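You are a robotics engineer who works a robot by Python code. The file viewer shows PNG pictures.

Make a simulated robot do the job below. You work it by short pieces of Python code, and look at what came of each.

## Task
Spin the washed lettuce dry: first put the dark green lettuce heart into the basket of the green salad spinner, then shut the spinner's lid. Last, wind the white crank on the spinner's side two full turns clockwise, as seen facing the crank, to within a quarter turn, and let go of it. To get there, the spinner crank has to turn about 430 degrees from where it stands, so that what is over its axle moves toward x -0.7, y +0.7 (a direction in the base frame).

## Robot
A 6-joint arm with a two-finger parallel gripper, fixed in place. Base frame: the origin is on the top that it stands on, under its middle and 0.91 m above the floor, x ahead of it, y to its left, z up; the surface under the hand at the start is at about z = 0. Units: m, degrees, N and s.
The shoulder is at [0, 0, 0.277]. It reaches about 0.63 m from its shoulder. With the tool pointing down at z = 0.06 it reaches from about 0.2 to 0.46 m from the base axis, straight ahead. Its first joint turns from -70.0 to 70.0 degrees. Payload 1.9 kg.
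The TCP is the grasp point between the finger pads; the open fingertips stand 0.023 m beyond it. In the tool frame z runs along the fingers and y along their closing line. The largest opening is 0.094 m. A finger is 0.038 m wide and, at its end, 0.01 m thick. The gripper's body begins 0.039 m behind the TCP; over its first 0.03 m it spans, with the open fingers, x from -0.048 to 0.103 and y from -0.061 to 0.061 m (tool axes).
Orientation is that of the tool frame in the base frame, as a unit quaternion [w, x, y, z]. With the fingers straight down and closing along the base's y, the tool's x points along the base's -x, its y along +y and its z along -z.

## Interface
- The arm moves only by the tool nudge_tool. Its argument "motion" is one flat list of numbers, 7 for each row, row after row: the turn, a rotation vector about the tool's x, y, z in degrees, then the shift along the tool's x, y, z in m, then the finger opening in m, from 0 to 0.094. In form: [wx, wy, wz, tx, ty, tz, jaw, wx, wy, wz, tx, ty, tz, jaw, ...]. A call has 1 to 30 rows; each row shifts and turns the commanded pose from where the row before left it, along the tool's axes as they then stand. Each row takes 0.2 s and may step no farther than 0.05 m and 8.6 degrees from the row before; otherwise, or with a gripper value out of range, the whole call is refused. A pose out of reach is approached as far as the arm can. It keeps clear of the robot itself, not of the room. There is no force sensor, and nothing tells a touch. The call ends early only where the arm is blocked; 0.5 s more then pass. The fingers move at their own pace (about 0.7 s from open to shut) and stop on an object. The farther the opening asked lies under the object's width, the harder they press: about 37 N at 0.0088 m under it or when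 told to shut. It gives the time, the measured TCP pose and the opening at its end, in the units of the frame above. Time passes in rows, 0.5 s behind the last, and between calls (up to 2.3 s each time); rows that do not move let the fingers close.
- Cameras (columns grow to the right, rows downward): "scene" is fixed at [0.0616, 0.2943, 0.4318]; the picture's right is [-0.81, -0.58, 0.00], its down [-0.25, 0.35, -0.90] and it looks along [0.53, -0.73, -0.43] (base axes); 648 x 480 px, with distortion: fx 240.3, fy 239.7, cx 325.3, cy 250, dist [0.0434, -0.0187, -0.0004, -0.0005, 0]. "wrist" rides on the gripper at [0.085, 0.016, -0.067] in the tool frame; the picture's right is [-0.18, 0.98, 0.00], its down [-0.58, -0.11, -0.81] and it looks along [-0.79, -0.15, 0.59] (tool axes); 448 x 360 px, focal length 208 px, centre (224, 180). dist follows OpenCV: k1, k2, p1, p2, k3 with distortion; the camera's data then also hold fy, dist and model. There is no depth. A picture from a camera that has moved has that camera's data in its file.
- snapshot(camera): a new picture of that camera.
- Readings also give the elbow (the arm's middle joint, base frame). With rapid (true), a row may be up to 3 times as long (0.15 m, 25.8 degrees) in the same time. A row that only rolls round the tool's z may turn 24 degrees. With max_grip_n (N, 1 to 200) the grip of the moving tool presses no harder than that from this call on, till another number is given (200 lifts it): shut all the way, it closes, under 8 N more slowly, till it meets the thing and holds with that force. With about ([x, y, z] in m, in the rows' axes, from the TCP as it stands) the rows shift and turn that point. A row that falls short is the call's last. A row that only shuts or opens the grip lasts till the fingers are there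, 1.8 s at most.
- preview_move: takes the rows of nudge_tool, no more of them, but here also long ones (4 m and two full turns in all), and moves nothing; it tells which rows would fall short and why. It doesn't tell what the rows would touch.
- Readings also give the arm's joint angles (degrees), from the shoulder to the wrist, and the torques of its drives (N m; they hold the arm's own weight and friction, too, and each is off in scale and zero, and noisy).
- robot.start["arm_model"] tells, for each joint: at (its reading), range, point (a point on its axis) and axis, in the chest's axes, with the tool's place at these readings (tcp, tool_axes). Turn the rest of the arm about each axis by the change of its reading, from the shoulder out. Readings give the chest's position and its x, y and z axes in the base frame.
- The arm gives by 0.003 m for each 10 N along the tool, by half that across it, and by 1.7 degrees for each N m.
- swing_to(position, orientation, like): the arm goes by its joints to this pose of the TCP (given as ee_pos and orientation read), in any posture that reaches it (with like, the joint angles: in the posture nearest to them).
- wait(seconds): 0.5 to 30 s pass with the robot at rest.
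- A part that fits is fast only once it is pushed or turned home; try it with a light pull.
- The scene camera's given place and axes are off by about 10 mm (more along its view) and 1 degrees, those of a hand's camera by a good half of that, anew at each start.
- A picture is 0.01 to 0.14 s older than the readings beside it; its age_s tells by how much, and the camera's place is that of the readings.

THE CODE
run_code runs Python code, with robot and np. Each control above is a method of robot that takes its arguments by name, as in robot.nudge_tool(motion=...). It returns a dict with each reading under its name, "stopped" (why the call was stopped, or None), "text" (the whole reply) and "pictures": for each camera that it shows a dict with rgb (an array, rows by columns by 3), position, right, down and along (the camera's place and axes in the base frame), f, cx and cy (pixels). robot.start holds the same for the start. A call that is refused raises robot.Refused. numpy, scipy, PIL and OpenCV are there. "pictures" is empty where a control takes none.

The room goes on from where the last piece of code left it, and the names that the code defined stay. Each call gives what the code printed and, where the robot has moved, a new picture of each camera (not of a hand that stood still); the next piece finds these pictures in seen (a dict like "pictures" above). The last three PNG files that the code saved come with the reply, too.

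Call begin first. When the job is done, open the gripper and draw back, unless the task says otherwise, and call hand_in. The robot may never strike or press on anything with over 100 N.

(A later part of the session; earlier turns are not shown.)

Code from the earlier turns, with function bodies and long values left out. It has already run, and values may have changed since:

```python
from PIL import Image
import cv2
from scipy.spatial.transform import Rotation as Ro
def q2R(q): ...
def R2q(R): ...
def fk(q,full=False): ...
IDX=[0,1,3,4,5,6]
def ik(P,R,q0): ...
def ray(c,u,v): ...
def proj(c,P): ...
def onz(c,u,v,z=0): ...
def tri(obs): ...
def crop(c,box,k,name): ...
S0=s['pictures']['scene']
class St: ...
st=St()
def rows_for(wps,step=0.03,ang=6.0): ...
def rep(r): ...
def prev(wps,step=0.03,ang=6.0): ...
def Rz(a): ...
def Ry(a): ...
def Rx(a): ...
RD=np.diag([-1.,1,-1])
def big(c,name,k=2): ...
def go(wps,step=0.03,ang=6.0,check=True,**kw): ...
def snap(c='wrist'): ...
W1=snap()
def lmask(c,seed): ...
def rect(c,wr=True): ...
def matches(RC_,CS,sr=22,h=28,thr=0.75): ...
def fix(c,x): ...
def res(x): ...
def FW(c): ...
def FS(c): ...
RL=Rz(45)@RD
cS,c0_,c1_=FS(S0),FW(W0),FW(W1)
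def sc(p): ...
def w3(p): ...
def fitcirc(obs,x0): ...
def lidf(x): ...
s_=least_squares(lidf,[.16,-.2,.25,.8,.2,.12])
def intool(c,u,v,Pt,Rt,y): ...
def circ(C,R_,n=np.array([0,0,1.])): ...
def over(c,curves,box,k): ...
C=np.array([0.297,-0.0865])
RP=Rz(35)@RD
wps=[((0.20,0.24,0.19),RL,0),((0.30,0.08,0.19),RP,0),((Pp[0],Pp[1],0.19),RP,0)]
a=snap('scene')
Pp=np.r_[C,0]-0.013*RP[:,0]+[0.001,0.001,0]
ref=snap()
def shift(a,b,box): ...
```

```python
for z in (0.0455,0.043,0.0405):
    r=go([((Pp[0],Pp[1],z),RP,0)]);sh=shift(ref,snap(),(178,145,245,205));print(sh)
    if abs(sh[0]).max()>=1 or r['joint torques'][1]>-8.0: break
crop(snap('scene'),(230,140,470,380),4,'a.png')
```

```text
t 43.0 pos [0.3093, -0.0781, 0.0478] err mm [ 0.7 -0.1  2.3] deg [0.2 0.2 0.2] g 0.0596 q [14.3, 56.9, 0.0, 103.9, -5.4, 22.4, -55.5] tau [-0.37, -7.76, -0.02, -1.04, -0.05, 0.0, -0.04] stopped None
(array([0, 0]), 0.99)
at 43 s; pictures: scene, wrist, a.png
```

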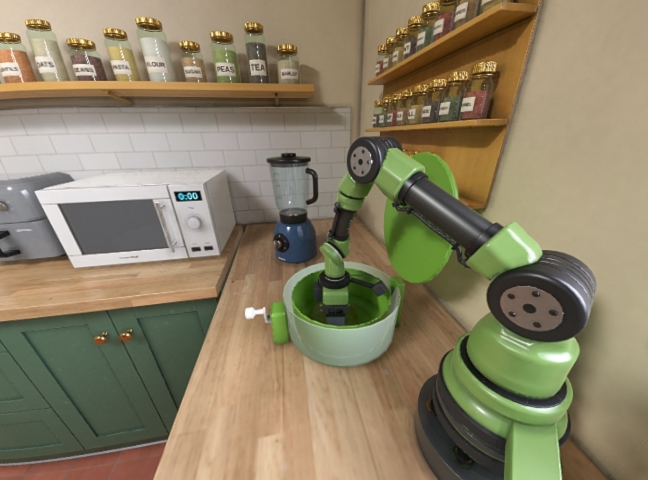

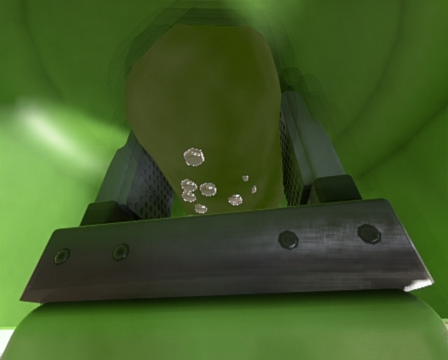

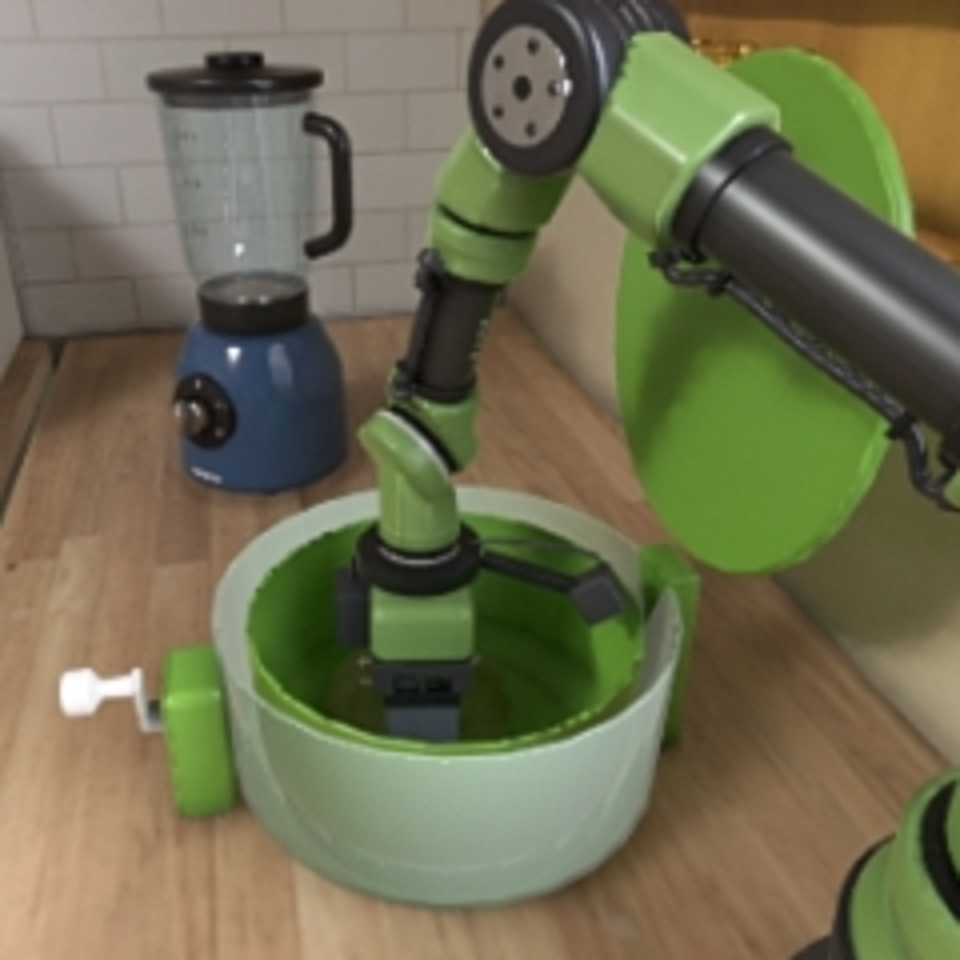

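```python
go([((Pp[0],Pp[1],0.047),RP,0.0),(np.array([Pp[0],Pp[1],0.047]),RP,0.07),(np.array([Pp[0],Pp[1],0.047]),RP,0.088)]+[((Pp[0],Pp[1],0.047),RP,0.088)]*2)
go([((Pp[0],Pp[1],0.11),RP,0.088)],step=0.015)
go([((Pp[0]+0.01,Pp[1]+0.01,0.22),RP,0.088)],step=0.025)
crop(snap('scene'),(230,140,470,380),4,'a.png')
```

```text
t 44.4 pos [0.3083, -0.0783, 0.0476] err mm [-0.3 -0.3  0.6] deg [0.2 0.2 0.2] g 0.0875 q [14.3, 56.9, 0.0, 103.9, -5.4, 22.4, -55.4] tau [-0.23, -8.88, 0.01, -0.99, 0.02, 0.03, -0.05] stopped None
t 45.9 pos [0.3086, -0.0768, 0.1098] err mm [-0.   1.2 -0.2] deg [0.2 0.2 0.3] g 0.0875 q [14.1, 45.1, 0.0, 105.8, -8.5, 33.9, -58.1] tau [0.05, -9.15, -0.01, -1.55, -0.04, 0.1, -0.09] stopped None
t 47.4 pos [0.3173, -0.0674, 0.22] err mm [-1.3  0.6 -0. ] deg [0.2 0.2 0.2] g 0.0875 q [12.1, 29.6, 0.0, 97.1, -16.8, 62.4, -64.3] tau [0.22, -7.48, 0.0, -2.11, -0.03, 0.1, -0.11] stopped None
at 47 s; pictures: scene, wrist, a.png
```

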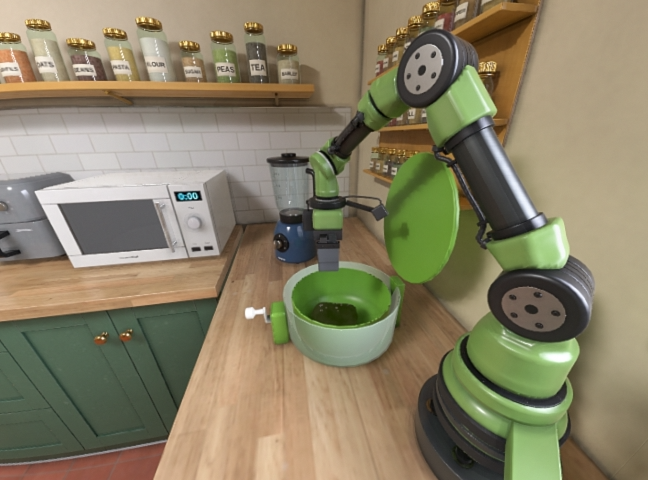

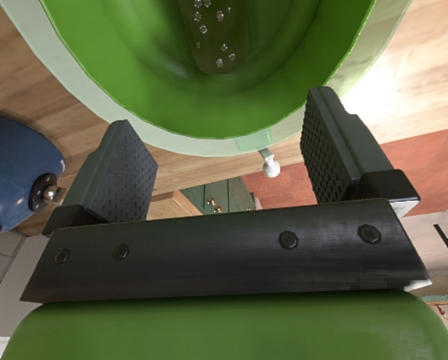

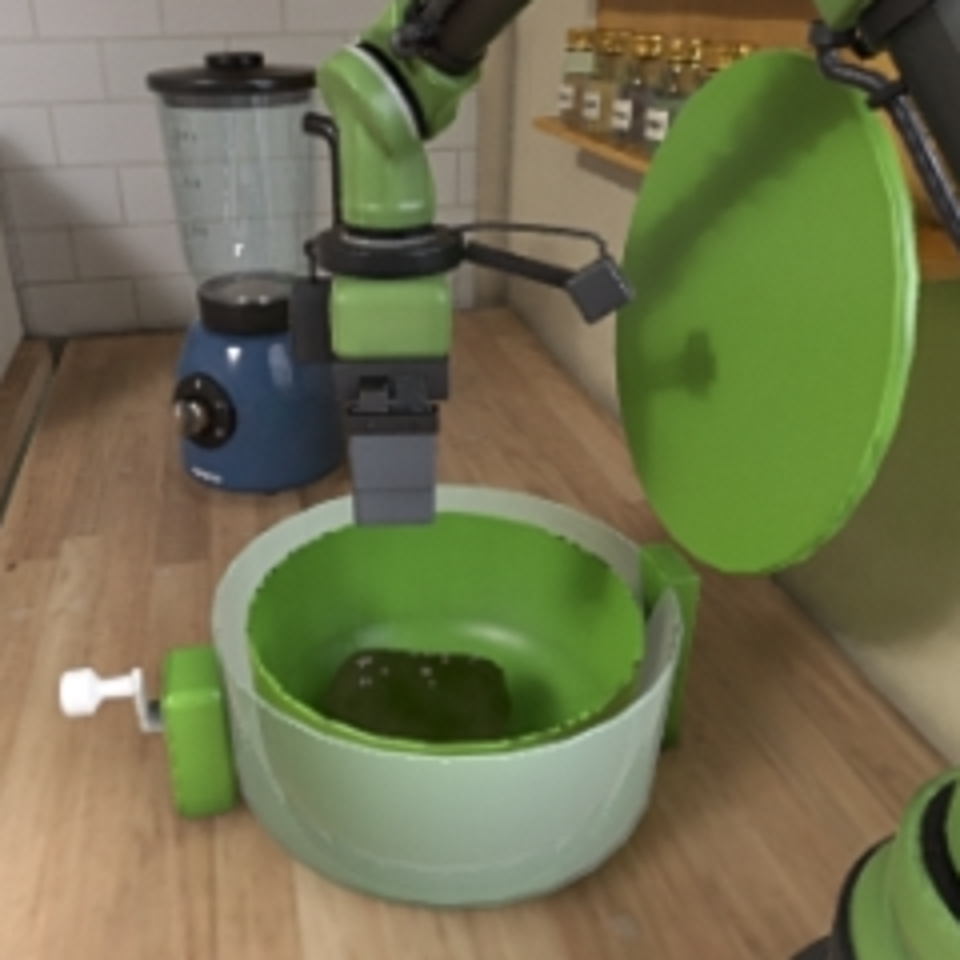

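```python
E=np.array([1,1,0])/2**.5;Hh=np.array([1,-1,0])/2**.5;Z=np.array([0,0,1.])
def ehz(P): return np.array([P@E,P@Hh,P[2]])
def fr(e,h,z): return e*E+h*Hh+z*Z
crop(S0,(350,0,540,220),5,'a.png')
crop(W1,(150,180,290,240),6,'b.png')
print(ehz(onz(c1_,*w3([(385,265)])[0])),ehz(onz(c1_,*w3([(945,548)])[0])))
```

```text
[-0.1493  0.0483  0.    ] [-0.1401  0.8633  0.    ]
at 47 s; pictures: a.png, b.png
```

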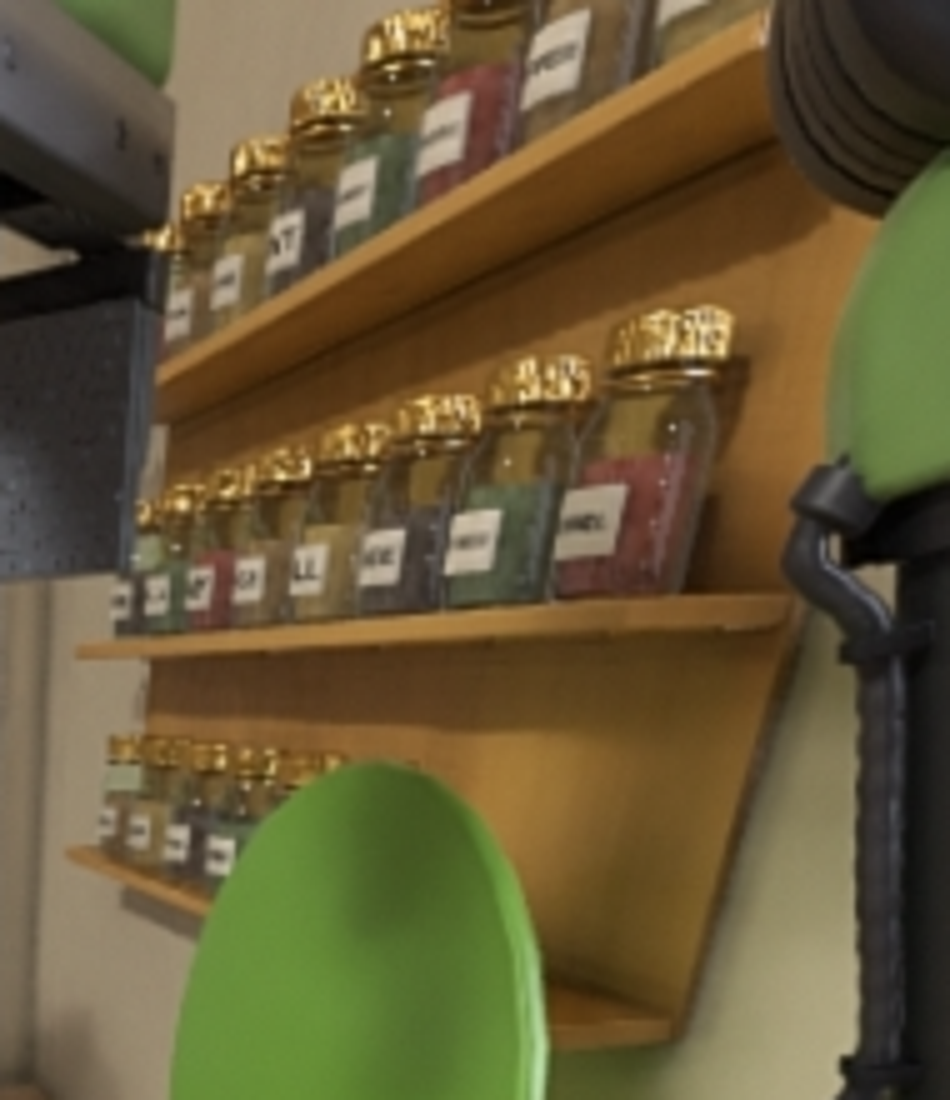

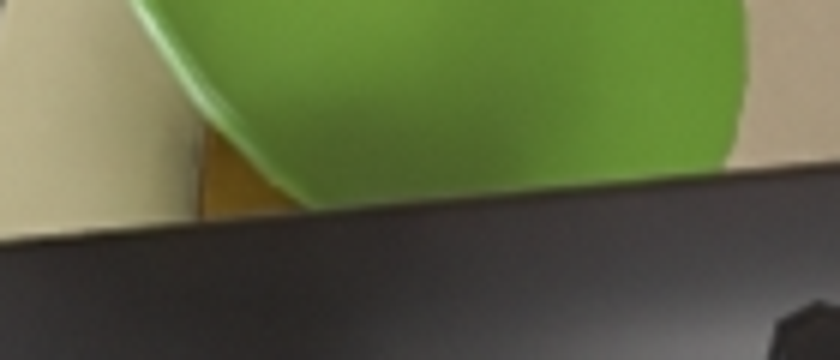

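```python
def onpl(c,u,v,n,dd):
    o,d=ray(c,u,v);return o+d*(dd-o@n)/(d@n)
f5=lambda u,v:(350+u/5-.5,v/5-.5)
for nm,p in [('low near back',(672,1030)),('mid near back',(790,600)),('far back mid',(150,665)),('far back low',(125,895))]:
    print(nm,ehz(onpl(cS,*f5(*p),E,-0.138)))
print('W1 edge',ehz(onpl(c1_,150+203/6,180+170/6,E,-0.138)))
hn=ehz(onpl(cS,*f5(790,600),E,-0.138))[1];hf=ehz(onpl(cS,*f5(150,665),E,-0.138))[1]
for nm,p,h in [('mid near front',(665,597),hn),('top near front',(765,12),hn),('mid far front',(78,650),hf),('low far front',(67,852),hf)]:
    print(nm,ehz(onpl(cS,*f5(*p),Hh,h)))
print('lid',ehz(s_.x[:3]),'C',ehz(np.r_[C,0]))
```

```text
low near back [-0.138   0.2476  0.2956]
mid near back [-0.138   0.2488  0.4469]
far back mid [-0.138   0.8397  0.4352]
far back low [-0.138   0.8563  0.2579]
W1 edge [-0.138   0.247   0.3187]
mid near front [-0.0893  0.2488  0.4486]
top near front [-0.078   0.2488  0.5969]
mid far front [-0.0783  0.8397  0.4466]
low far front [-0.0781  0.8397  0.2977]
lid [0.0058 0.2669 0.2712] C [0.1488 0.2712 0.    ]
at 47 s; pictures: none, as the robot has not moved
```

```python
HG=fr(0.012,0.269,0.131)
def lidpose(phi,al,be,rr=0.118,sg=1,off=0.004,HGe=None):
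    hg=HG if HGe is None else HGe
    p,a,b=np.radians([phi,al,be]);u=np.cos(p)*E+np.sin(p)*Z;n=-np.sin(p)*E+np.cos(p)*Z
    P=hg+(0.14+rr*np.cos(b))*u-rr*np.sin(b)*Hh+(off-0.004)*n
    z=-np.cos(a)*u+np.sin(a)*Hh;x=sg*(np.sin(a)*u+np.cos(a)*Hh)
    return P,np.c_[x,np.cross(z,x),z]
for al,be in [(45,45),(45,30),(55,40)]:
  for sg in (1,-1):
    for q0 in ([45,-20,0,100,-20,70,0],[45,-20,0,100,20,-70,0]):
        P,R=lidpose(94,al,be,sg=sg)
        best=min((ik(P,R,q0[:6]+[j7]) for j7 in (-120,0,120)),key=lambda t:t[1]);q=best[0];out=[]
        for phi in range(94,3,-5):
            q,e=ik(*lidpose(phi,al,be,sg=sg),q)
            if phi in (94,79,64,34,9): out.append((phi,[int(x) for x in q[IDX]],round(e)))
        print(al,be,sg,out)
```

```text
45 45 1 [(94, [54, -36, 141, 8, 37, 150], 0), (79, [34, -34, 139, -14, 37, 171], 47), (64, [22, -25, 133, -23, 42, 171], 99), (34, [-29, 51, 70, -117, 156, 171], 89), (9, [-32, 78, 61, -124, 157, 171], 47)]
45 45 1 [(94, [54, -36, 141, -151, -37, -10], 0), (79, [40, -35, 141, -163, -34, -1], 53), (64, [31, -28, 146, -163, -19, -15], 108), (34, [-32, 34, 110, -87, 102, -127], 0), (9, [-34, 66, 87, -98, 121, -146], 0)]
45 45 -1 [(94, [54, -36, 141, 8, 37, -29], 0), (79, [-3, -26, 138, -67, 62, 53], 0), (64, [-22, -6, 131, -79, 81, 61], 0), (34, [-32, 34, 110, -87, 102, 53], 0), (9, [-34, 66, 87, -98, 121, 33], 0)]
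45 45 -1 [(94, [54, -36, 141, -151, -37, 169], 0), (79, [41, -35, 144, -163, -28, 171], 54), (64, [31, -28, 146, -163, -19, 164], 108), (34, [-32, 34, 110, -87, 102, 53], 0), (9, [-34, 66, 87, -98, 121, 33], 0)]
45 30 1 [(94, [53, -30, 133, 5, 39, 153], 0), (79, [33, -27, 130, -16, 40, 171], 46), (64, [16, -15, 118, -32, 57, 171], 96), (34, [-26, 52, 64, -114, 149, 171], 76), (9, [-29, 79, 55, -123, 151, 171], 35)]
45 30 1 [(94, [53, -30, 133, -154, -39, -6], 0), (79, [38, -29, 132, -163, -37, 0], 53), (64, [30, -22, 136, -163, -25, -10], 109), (34, [-28, 36, 102, -90, 104, -134], 0), (9, [-30, 69, 77, -104, 124, -155], 0)]
45 30 -1 [(94, [53, -30, 133, 5, 38, -26], 0), (79, [3, -22, 130, -63, 59, 45], 0), (64, [-16, -4, 124, -79, 80, 54], 0), (34, [-28, 36, 102, -90, 104, 45], 0), (9, [-30, 69, 78, -104, 124, 24], 0)]
45 30 -1 [(94, [53, -30, 133, 5, 38, -26], 0), (79, [3, -22, 130, -63, 59, 45], 0), (64, [-16, -4, 124, -79, 80, 54], 0), (34, [-28, 36, 102, -90, 104, 45], 0), (9, [-30, 69, 78, -104, 124, 24], 0)]
55 40 1 [(94, [55, -38, 146, 25, 24, 140], 0), (79, [36, -37, 145, -7, 20, 171], 48), (64, [26, -30, 144, -14, 18, 171], 99), (34, [-31, 53, 70, -123, 156, 171], 101), (9, [-33, 79, 60, -128, 154, 171], 61)]
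55 40 1 [(94, [55, -38, 146, -141, -24, -26], 0), (79, [39, -37, 146, -163, -17, -12], 50), (64, [29, -27, 146, -163, -7, -24], 102), (34, [-33, 34, 115, -95, 99, -120], 0), (9, [-35, 65, 93, -102, 114, -139], 0)]
55 40 -1 [(94, [55, -39, 146, 25, 24, -39], 0), (79, [-7, -28, 143, -81, 61, 67], 0), (64, [-25, -6, 136, -90, 81, 71], 0), (34, [-33, 34, 115, -95, 99, 59], 0), (9, [-35, 65, 93, -102, 114, 40], 0)]
55 40 -1 [(94, [55, -39, 146, 25, 24, -39], 0), (79, [-7, -28, 143, -81, 61, 67], 0), (64, [-25, -6, 136, -90, 81, 71], 0), (34, [-33, 34, 115, -95, 99, 59], 0), (9, [-35, 65, 93, -102, 114, 40], 0)]
at 47 s; pictures: none, as the robot has not moved
```

```python
def pv(wps,step=0.05,ang=8.5):
    P,R=st.P.copy(),st.R.copy();rows=[]
    for P1,R1,g in wps:
        P1=np.array(P1,float);rows+=list(np.degrees(Ro.from_matrix(R.T@R1).as_rotvec()))+list(R.T@(P1-P))+[g];P,R=P1,R1
    print(robot.preview_move(motion=[float(x) for x in rows])['text'])
Pg,Rg=lidpose(94,30,30,rr=0.185,sg=-1)
app=[((0.33,-0.01,0.30),Rz(-10)@RD,0.05),(fr(0.16,0.19,0.42),lidpose(88,25,25,sg=-1)[1],0.05),(Pg+0.06*E,Rg,0.05),(Pg,Rg,0.05)]
def alf(phi): return 30+15*np.clip((80-phi)/50,0,1)
arc=[(*lidpose(p,alf(p),alf(p),sg=-1),0.02) for p in range(94,5,-5)]
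prev(app+arc)
pv(app+arc)
```

```text
0 [ 0.32  -0.061  0.23 ] [ 11.  29.   0.  96. -18.  65. -58.] 0.0
3 [ 0.324 -0.039  0.26 ] [  7.  26.   0.  91. -21.  74. -40.] 0.0
6 [ 0.329 -0.017  0.29 ] [  3.  25.   0.  85. -24.  84. -23.] 0.0
9 [ 0.309 -0.013  0.33 ] [  0.  15.   0.  88. -28.  85.  -5.] 0.0
12 [ 0.278 -0.017  0.375] [ -3.   4.   0.  92. -37.  87.  12.] 0.0
15 [ 0.247 -0.021  0.42 ] [ -9.  -5.   0.  92. -51.  96.  26.] 0.0
18 [ 0.183 -0.072  0.428] [  9. -22.   0. 105. -40.  86.  13.] 0.0
21 [ 0.118 -0.131  0.43 ] [ 57. -28.   0. 108. -15.  84. -36.] 0.0
24 [ 0.145 -0.152  0.373] [ 52. -23.   0. 122.  -8.  60. -26.] 0.0
27 [ 0.189 -0.107  0.368] [ 11. -17.   0. 120. -49.  70.  23.] 0.0
30 [ 0.225 -0.061  0.344] [-14.  -2.   0. 119. -70.  85.  44.] 0.0
33 [ 0.253 -0.022  0.306] [-25.  16.   0. 115. -80.  95.  51.] 0.0
36 [0.273 0.008 0.257] [-31.  35.   0. 109. -87. 103.  51.] 0.0
39 [0.289 0.027 0.204] [-34.  54.   0.  97. -93. 113.  43.] 0.0
41 [0.296 0.033 0.166] [-34.  67.   0.  88. -98. 121.  34.] 0.0
every row is in reach
at 47 s; pictures: scene, wrist
```

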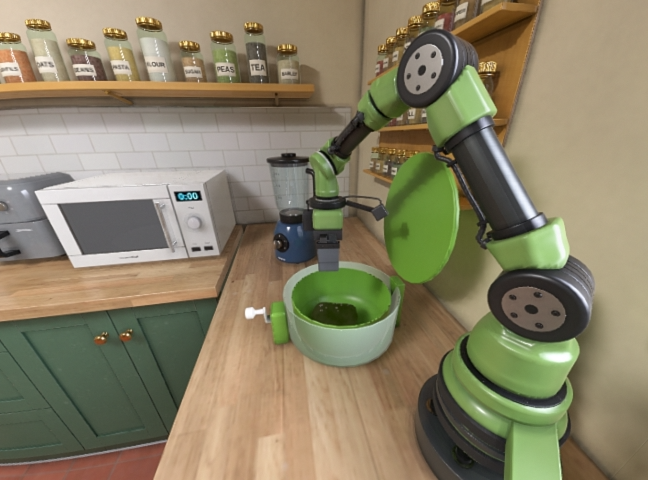

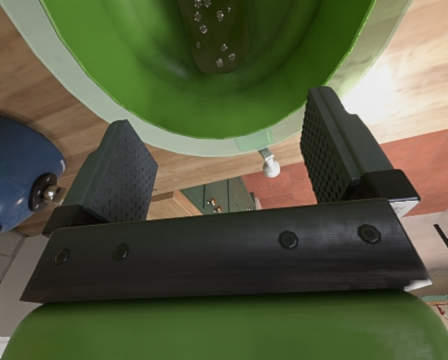

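```python
go(app[:3],step=0.022,ang=5); robot.wait(seconds=0.5); W11=snap(); big(W11,'a.png')
```

```text
t 52.7 pos [0.1606, -0.0895, 0.4319] err mm [-0.3 -0.8  1.4] deg [-0.  -0.1  0.2] g 0.0505 q [22.2, -27.0, 0.0, 107.4, -32.3, 83.3, 0.4] tau [-0.13, -1.26, 0.0, -2.67, -0.15, -0.23, -0.07] stopped None
at 53 s; pictures: scene, wrist, a.png
```

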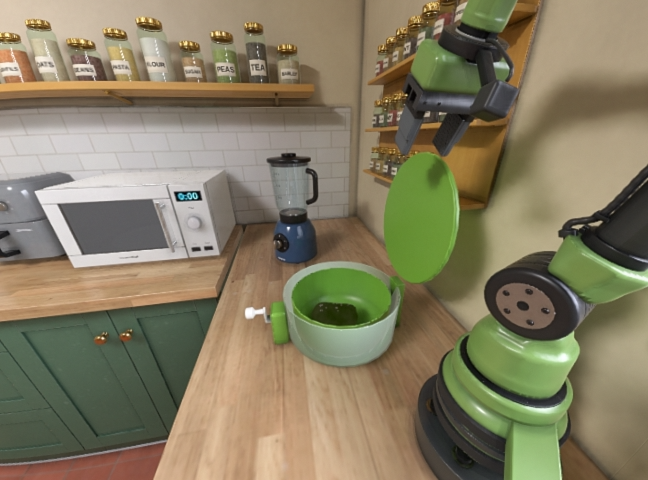

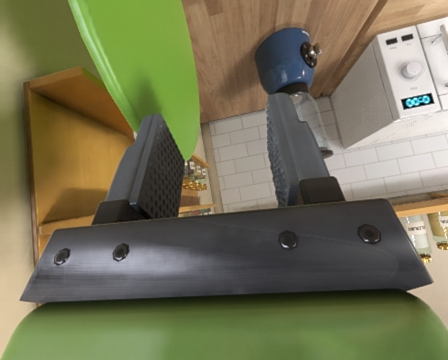

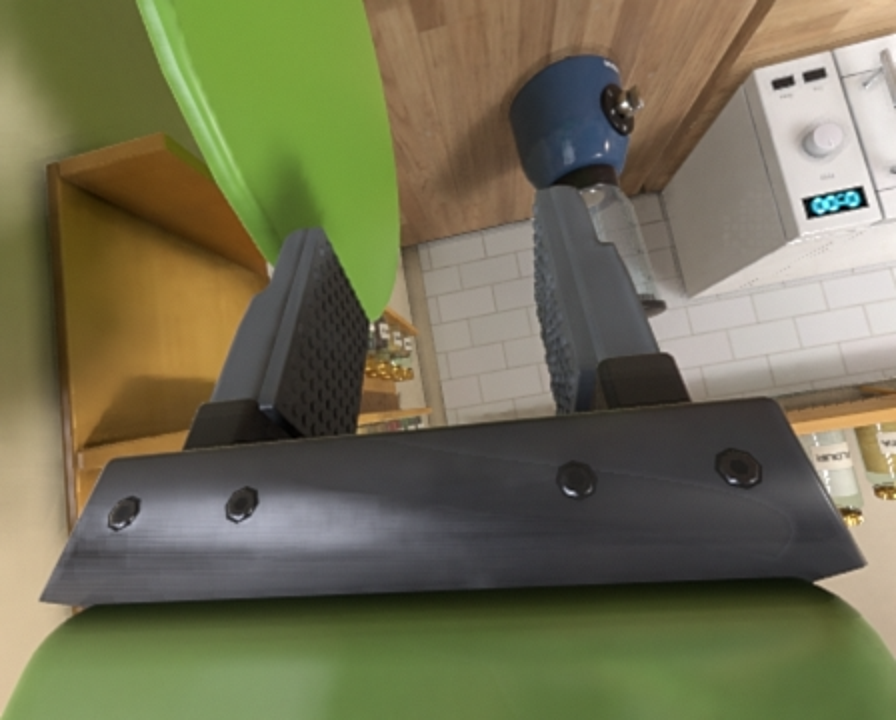

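```python
r=robot.wait(seconds=0.5); rep(r)
print('commanded',st.P,'expected',app[2][0])
assert np.linalg.norm(np.array(r['ee_pos'])-app[2][0])<0.004
go(app[3:],step=0.01); robot.wait(seconds=0.5); W12=snap(); big(W12,'a.png')
```

```text
t 53.7 pos [0.1607, -0.0896, 0.4321] err mm [-0.2 -0.9  1.6] deg [-0.2 -0.2  0.2] g 0.0505 q [22.0, -26.9, 0.0, 107.3, -32.5, 83.4, 0.5] tau [-0.29, -1.12, -0.05, -2.36, -0.07, -0.31, -0.04] stopped None
commanded [ 0.1609 -0.0887  0.4305] expected [ 0.1609 -0.0887  0.4305]
t 55.3 pos [0.1172, -0.1308, 0.4305] err mm [-1.3  0.3  0. ] deg [-0.2 -0.3  0.3] g 0.0505 q [57.6, -28.5, 0.0, 108.3, -14.1, 84.8, -37.1] tau [0.06, -0.72, 0.06, -2.45, 0.1, -0.17, -0.07] stopped None
at 56 s; pictures: scene, wrist, a.png
```

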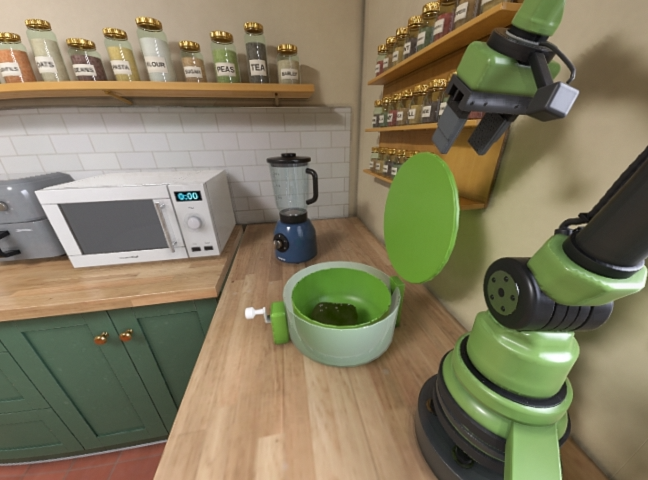

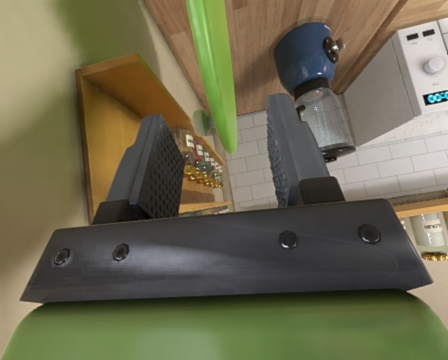

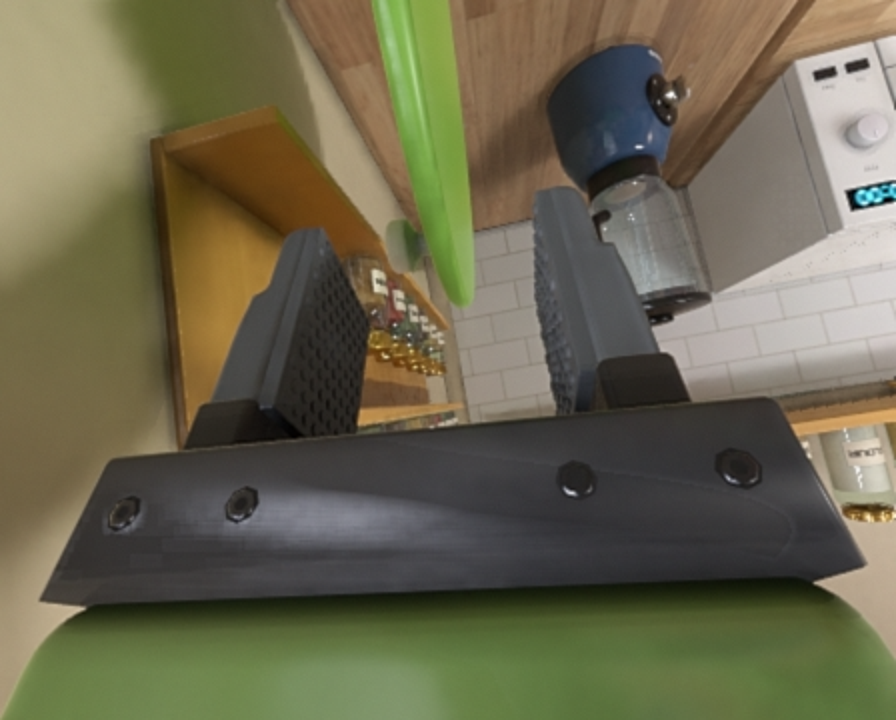

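```python
c12=FW(W12);c11=FW(W11)
for p in [(194,114),(197,134),(204,110),(212,135),(201,122)]: print(p,ehz(onpl(c12,*p,Hh,0.269)))
def lidcirc(phi,off,R_=0.127,hg=None):
    hg=HG if hg is None else hg
    p=np.radians(phi);u=np.cos(p)*E+np.sin(p)*Z;n=-np.sin(p)*E+np.cos(p)*Z;t=np.linspace(0,2*np.pi,80)[:,None]
    return hg+0.14*u+off*n+R_*(np.cos(t)*u+np.sin(t)*Hh)
cur=[(lidcirc(94,-0.004),(255,0,0)),(lidcirc(94,0.004),(0,0,255))]
Image.fromarray(np.hstack([over(c12,cur,(150,0,270,180),5),over(c11,cur,(60,0,220,180),5)])).save('a.png')
Image.fromarray(over(cS,cur+[(lidcirc(0,-0.004),(255,0,0))],(260,140,480,380),4)).save('b.png')
```

```text
(194, 114) [-0.0402  0.269   0.3584]
(197, 134) [-0.0404  0.269   0.3793]
(204, 110) [-0.0296  0.269   0.3567]
(212, 135) [-0.0259  0.269   0.3835]
(201, 122) [-0.0345  0.269   0.3681]
at 56 s; pictures: a.png, b.png
```

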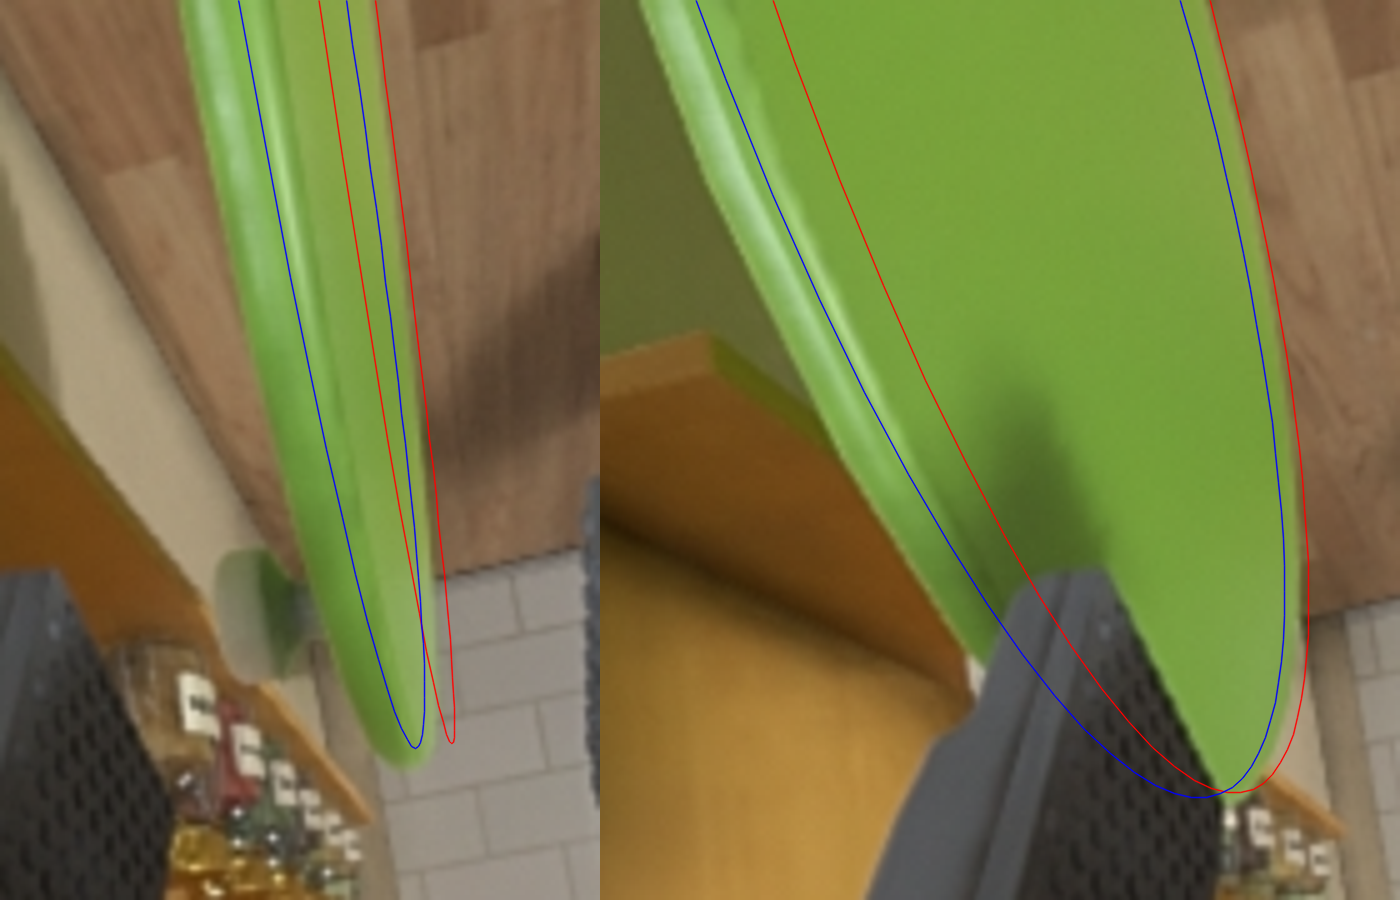

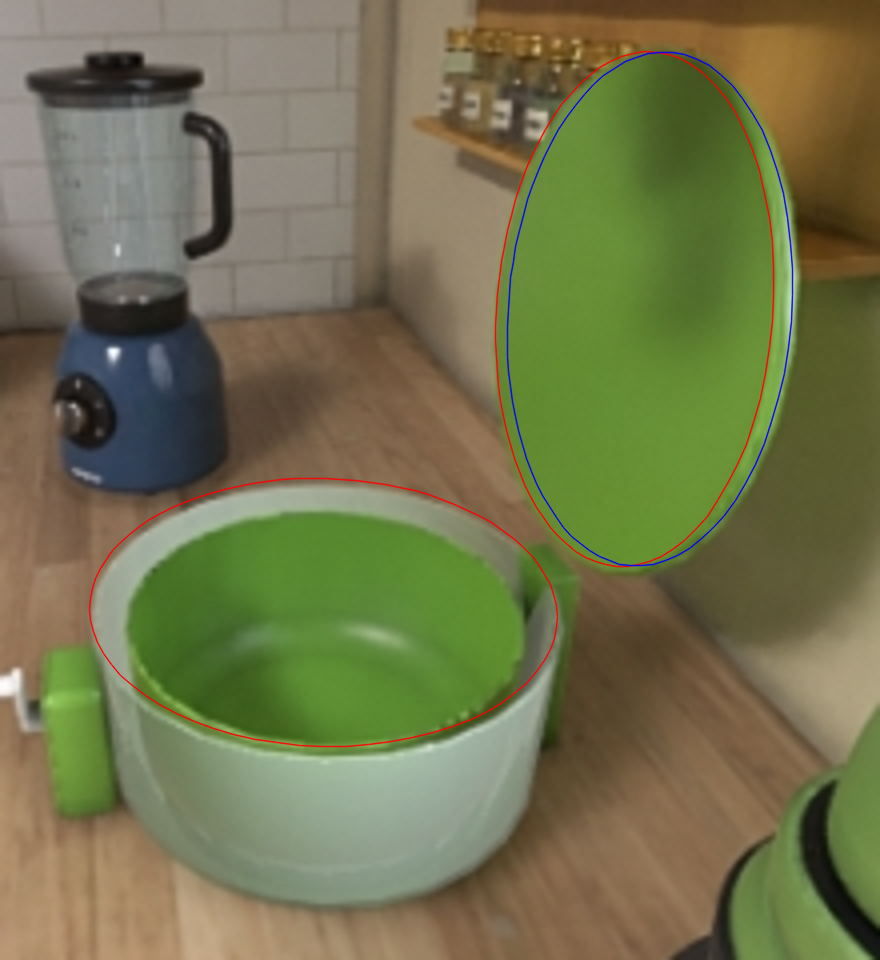

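```python
HG=fr(0.006,0.269,0.128)
def lidpose(phi,al,be,rr=0.122,sg=-1,off=-0.002):
    p,a,b=np.radians([phi,al,be]);u=np.cos(p)*E+np.sin(p)*Z;n=-np.sin(p)*E+np.cos(p)*Z
    P=HG+(0.1428+rr*np.cos(b))*u-rr*np.sin(b)*Hh+off*n
    z=-np.cos(a)*u+np.sin(a)*Hh;x=sg*(np.sin(a)*u+np.cos(a)*Hh)
    return P,np.c_[x,np.cross(z,x),z]
def lidcirc(phi,off,R_=0.13):
    p=np.radians(phi);u=np.cos(p)*E+np.sin(p)*Z;n=-np.sin(p)*E+np.cos(p)*Z;t=np.linspace(0,2*np.pi,80)[:,None]
    return HG+0.1428*u+off*n+R_*(np.cos(t)*u+np.sin(t)*Hh)
go([(*lidpose(94,30,30,rr=0.17),0.04),(*lidpose(94,30,30),0.04)],step=0.012)
go([(*lidpose(94,30,30),0.022)]*2); big(snap(),'a.png')
go([(*lidpose(p,alf(p),alf(p)),0.022) for p in np.arange(92.5,74.9,-1.25)])
a=snap('scene');Image.fromarray(over(FS(a),[(lidcirc(75,-0.007),(255,0,0))],(260,100,520,380),3)).save('b.png')
```

```text
t 57.5 pos [0.1404, -0.1551, 0.3766] err mm [-0.1 -1.4  0.6] deg [-0.  -0.3  0.1] g 0.04 q [54.6, -22.7, 0.0, 120.9, -6.2, 62.0, -29.7] tau [-0.03, -1.21, 0.06, -2.33, 0.2, -0.31, -0.06] stopped None
t 58.9 pos [0.1404, -0.1551, 0.3765] err mm [-0.1 -1.4  0.5] deg [-0.  -0.3  0.1] g 0.0218 q [54.6, -22.7, 0.0, 120.9, -6.2, 62.0, -29.7] tau [-0.31, -1.85, 0.08, -2.54, 0.15, -0.24, -0.03] stopped None
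t 62.4 pos [0.1944, -0.0947, 0.3641] err mm [-1.5 -0.3 -1.8] deg [ 0.  -0.1  0.3] g 0.0218 q [2.8, -15.1, 0.0, 120.3, -56.0, 74.5, 30.0] tau [-0.9, -2.01, -0.09, -2.67, -0.43, -0.19, -0.04] stopped None
at 62 s; pictures: scene, wrist, a.png, b.png
```

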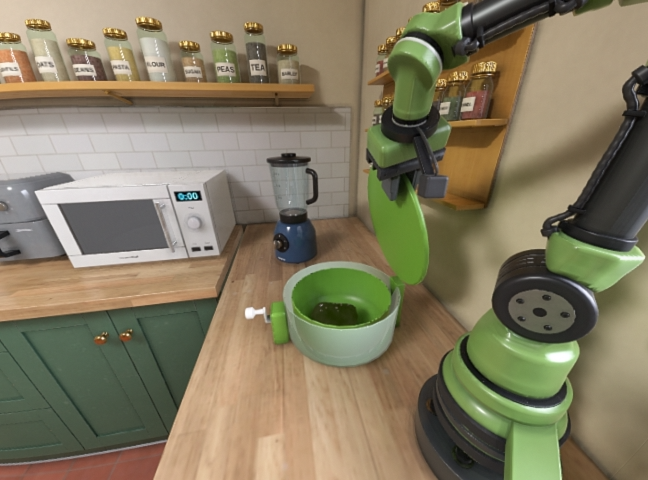

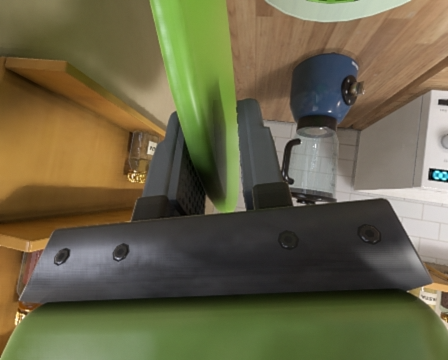

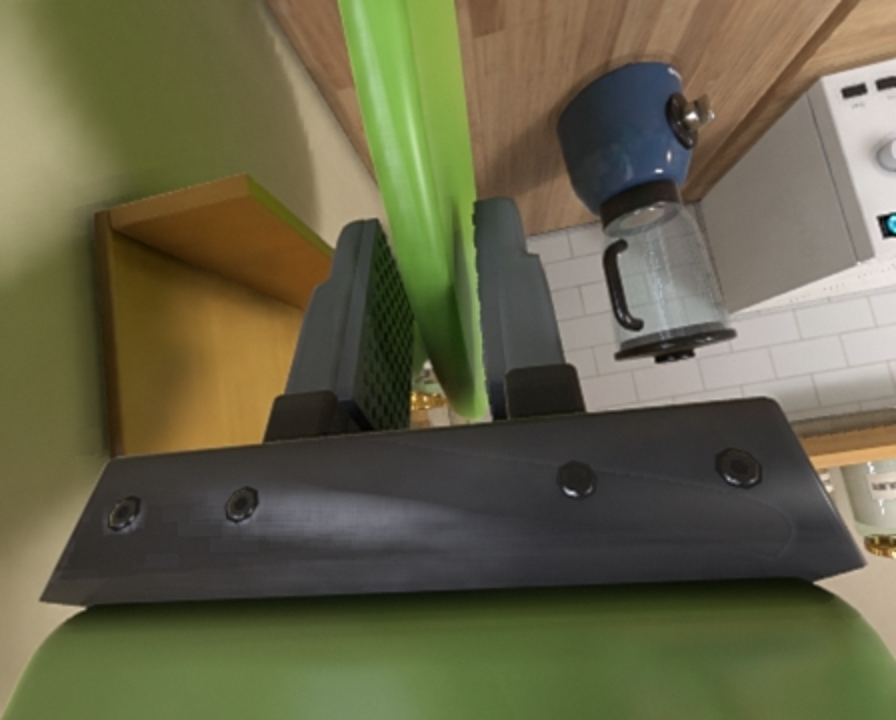

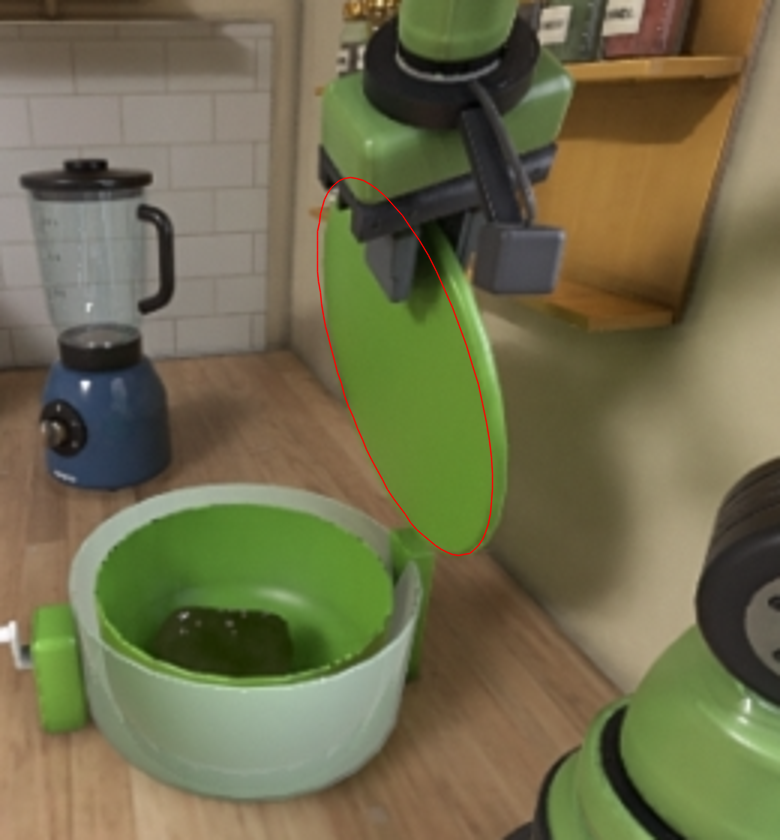

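```python
go([(*lidpose(p,alf(p),alf(p)),0.022) for p in np.arange(73,39.9,-2.2)])
big(snap(),'a.png');a=snap('scene');crop(a,(200,100,480,380),3,'b.png')
```

```text
t 66.1 pos [0.2615, 0.0002, 0.2757] err mm [-2.6  1.1 -0.8] deg [-0.  -0.   0.1] g 0.0218 q [-30.3, 27.2, 0.0, 112.6, -83.8, 100.0, 52.8] tau [-0.71, -6.25, 0.02, -1.51, -0.42, 0.3, -0.03] stopped None
at 66 s; pictures: scene, wrist, a.png, b.png
```

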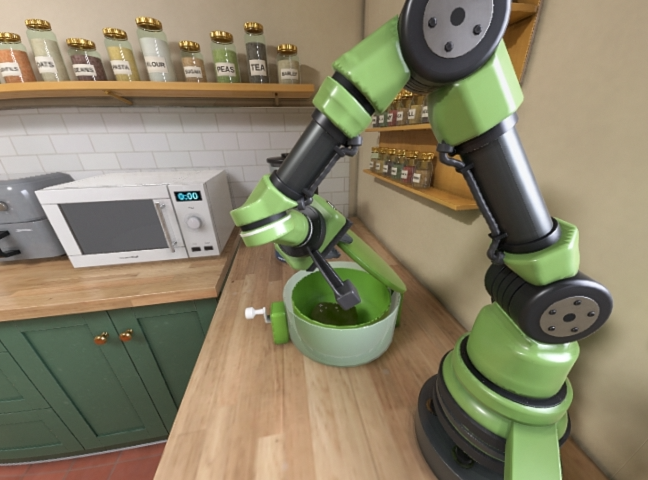

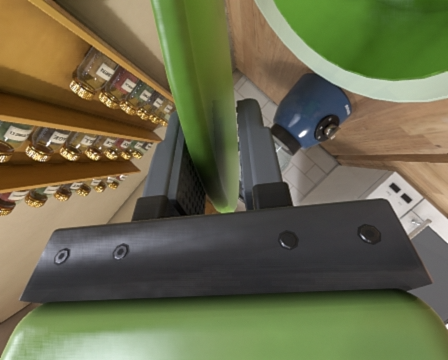

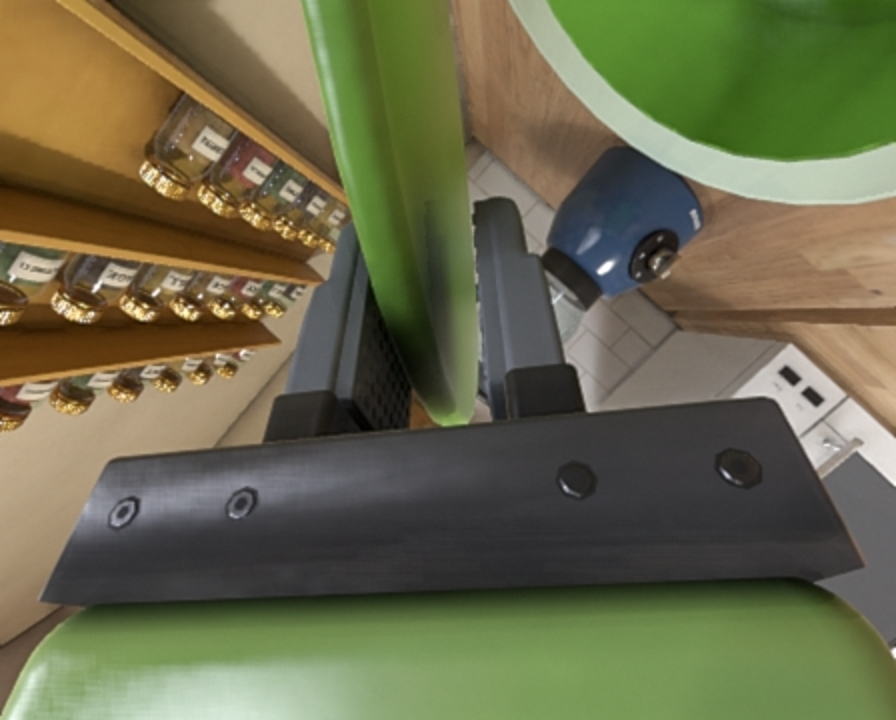

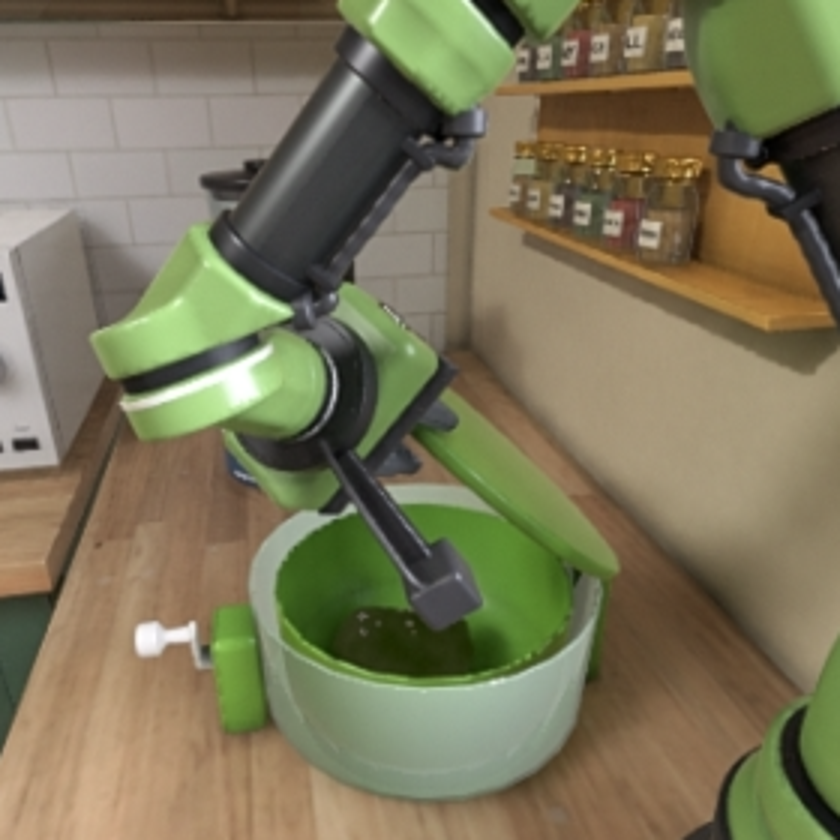

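```python
go([(*lidpose(p,alf(p),alf(p)),0.022) for p in np.arange(38,11.9,-2.0)])
big(snap(),'a.png');a=snap('scene');crop(a,(200,100,480,380),3,'b.png')
```

```text
t 69.3 pos [0.2929, 0.0328, 0.1752] err mm [ 0.7 -1.   1.5] deg [-0.1 -0.   0.1] g 0.0218 q [-34.5, 63.5, 0.0, 90.8, -95.9, 118.4, 37.4] tau [-0.2, -8.55, 0.0, -0.86, -0.34, 0.38, -0.1] stopped None
at 69 s; pictures: scene, wrist, a.png, b.png
```

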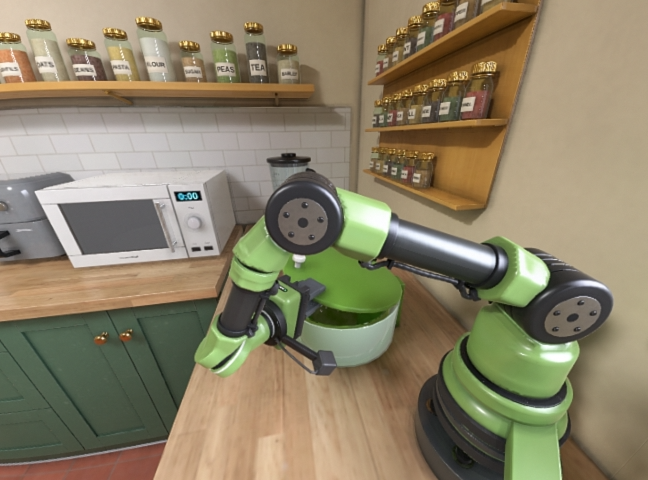

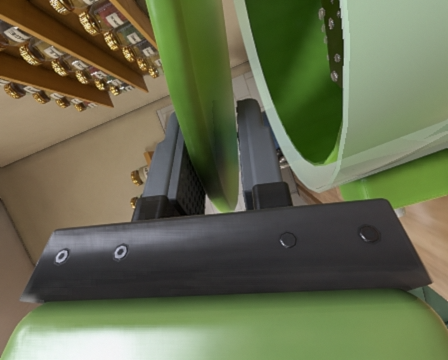

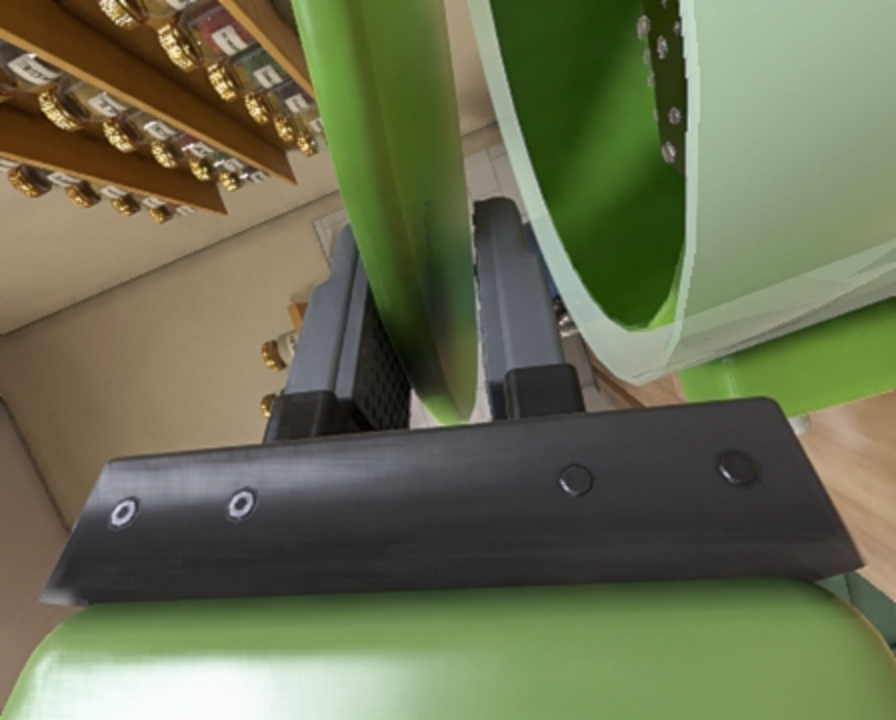

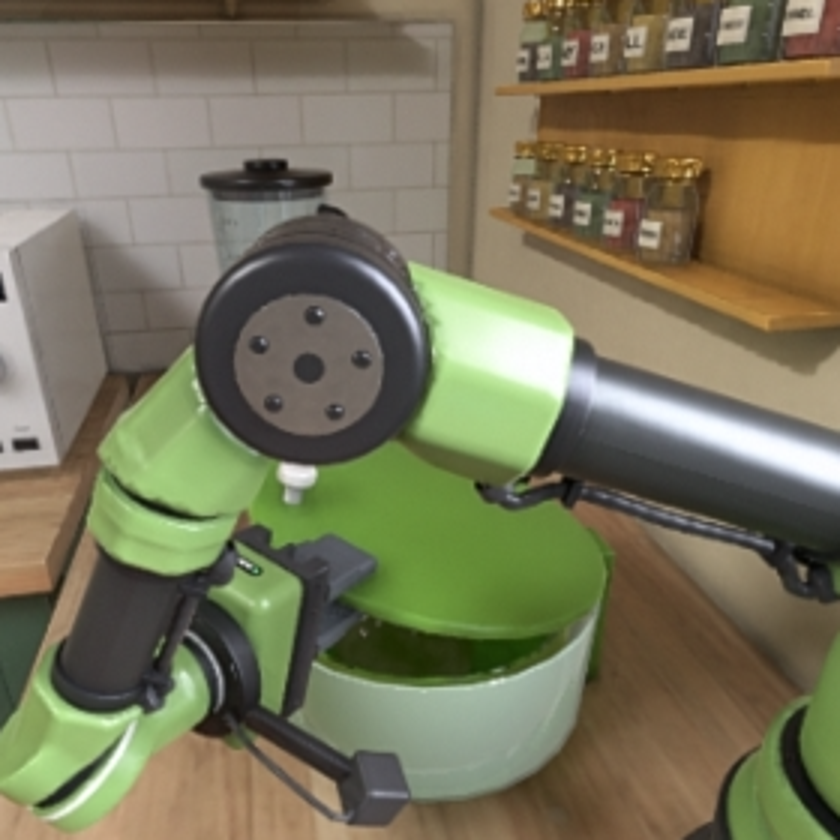

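```python
go([(*lidpose(12.8,45,45),0.026),(*lidpose(12.8,45,45,rr=0.18),0.026)],step=0.012)
a=snap('scene');crop(a,(200,100,480,380),3,'a.png')
P1,R1=lidpose(12.8,45,45,rr=0.18)
wps=[(P1+[0,0,0.06],R1,0.026),((0.33,0.05,0.26),RD,0.0),(fr(0.205,0.235,0.25),RD,0.0)]
prev(wps);go(wps,step=0.02,ang=5)
a=snap('scene');crop(a,(200,100,480,380),3,'b.png')
```

```text
t 70.9 pos [0.2908, 0.09, 0.1861] err mm [-0.2 -0.6  0.2] deg [0.  0.3 0. ] g 0.0256 q [-41.6, 66.1, 0.0, 77.2, -99.7, 132.8, 22.0] tau [-0.76, -10.12, -0.08, -0.79, -0.3, 0.19, -0.05] stopped None
0 [0.291 0.091 0.216] [ -41.   61.    0.   79. -103.  137.   17.] 0.0
3 [0.297 0.085 0.248] [-40.  50.   0.  82. -93. 126.  17.] 0.0
6 [0.305 0.076 0.251] [-35.  41.   0.  86. -76. 107.  21.] 0.0
9 [0.313 0.067 0.254] [-28.  34.   0.  88. -59.  91.  17.] 0.0
12 [0.322 0.059 0.257] [-19.  29.   0.  89. -41.  80.   6.] 0.0
15 [0.33 0.05 0.26] [ -9.  28.   0.  88. -21.  75. -12.] 0.0
18 [ 0.311 -0.021  0.25 ] [  4.  24.   0.  98. -19.  68. -23.] 0.0
t 76.2 pos [0.3109, -0.0218, 0.2512] err mm [-0.2 -0.6  1.2] deg [ 0.1 -0.2  0.1] g 0.0 q [4.0, 23.9, 0.0, 97.6, -18.7, 68.5, -23.2] tau [-0.07, -7.5, 0.06, -1.83, -0.04, -0.02, -0.02] stopped None
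at 76 s; pictures: scene, wrist, a.png, b.png
```

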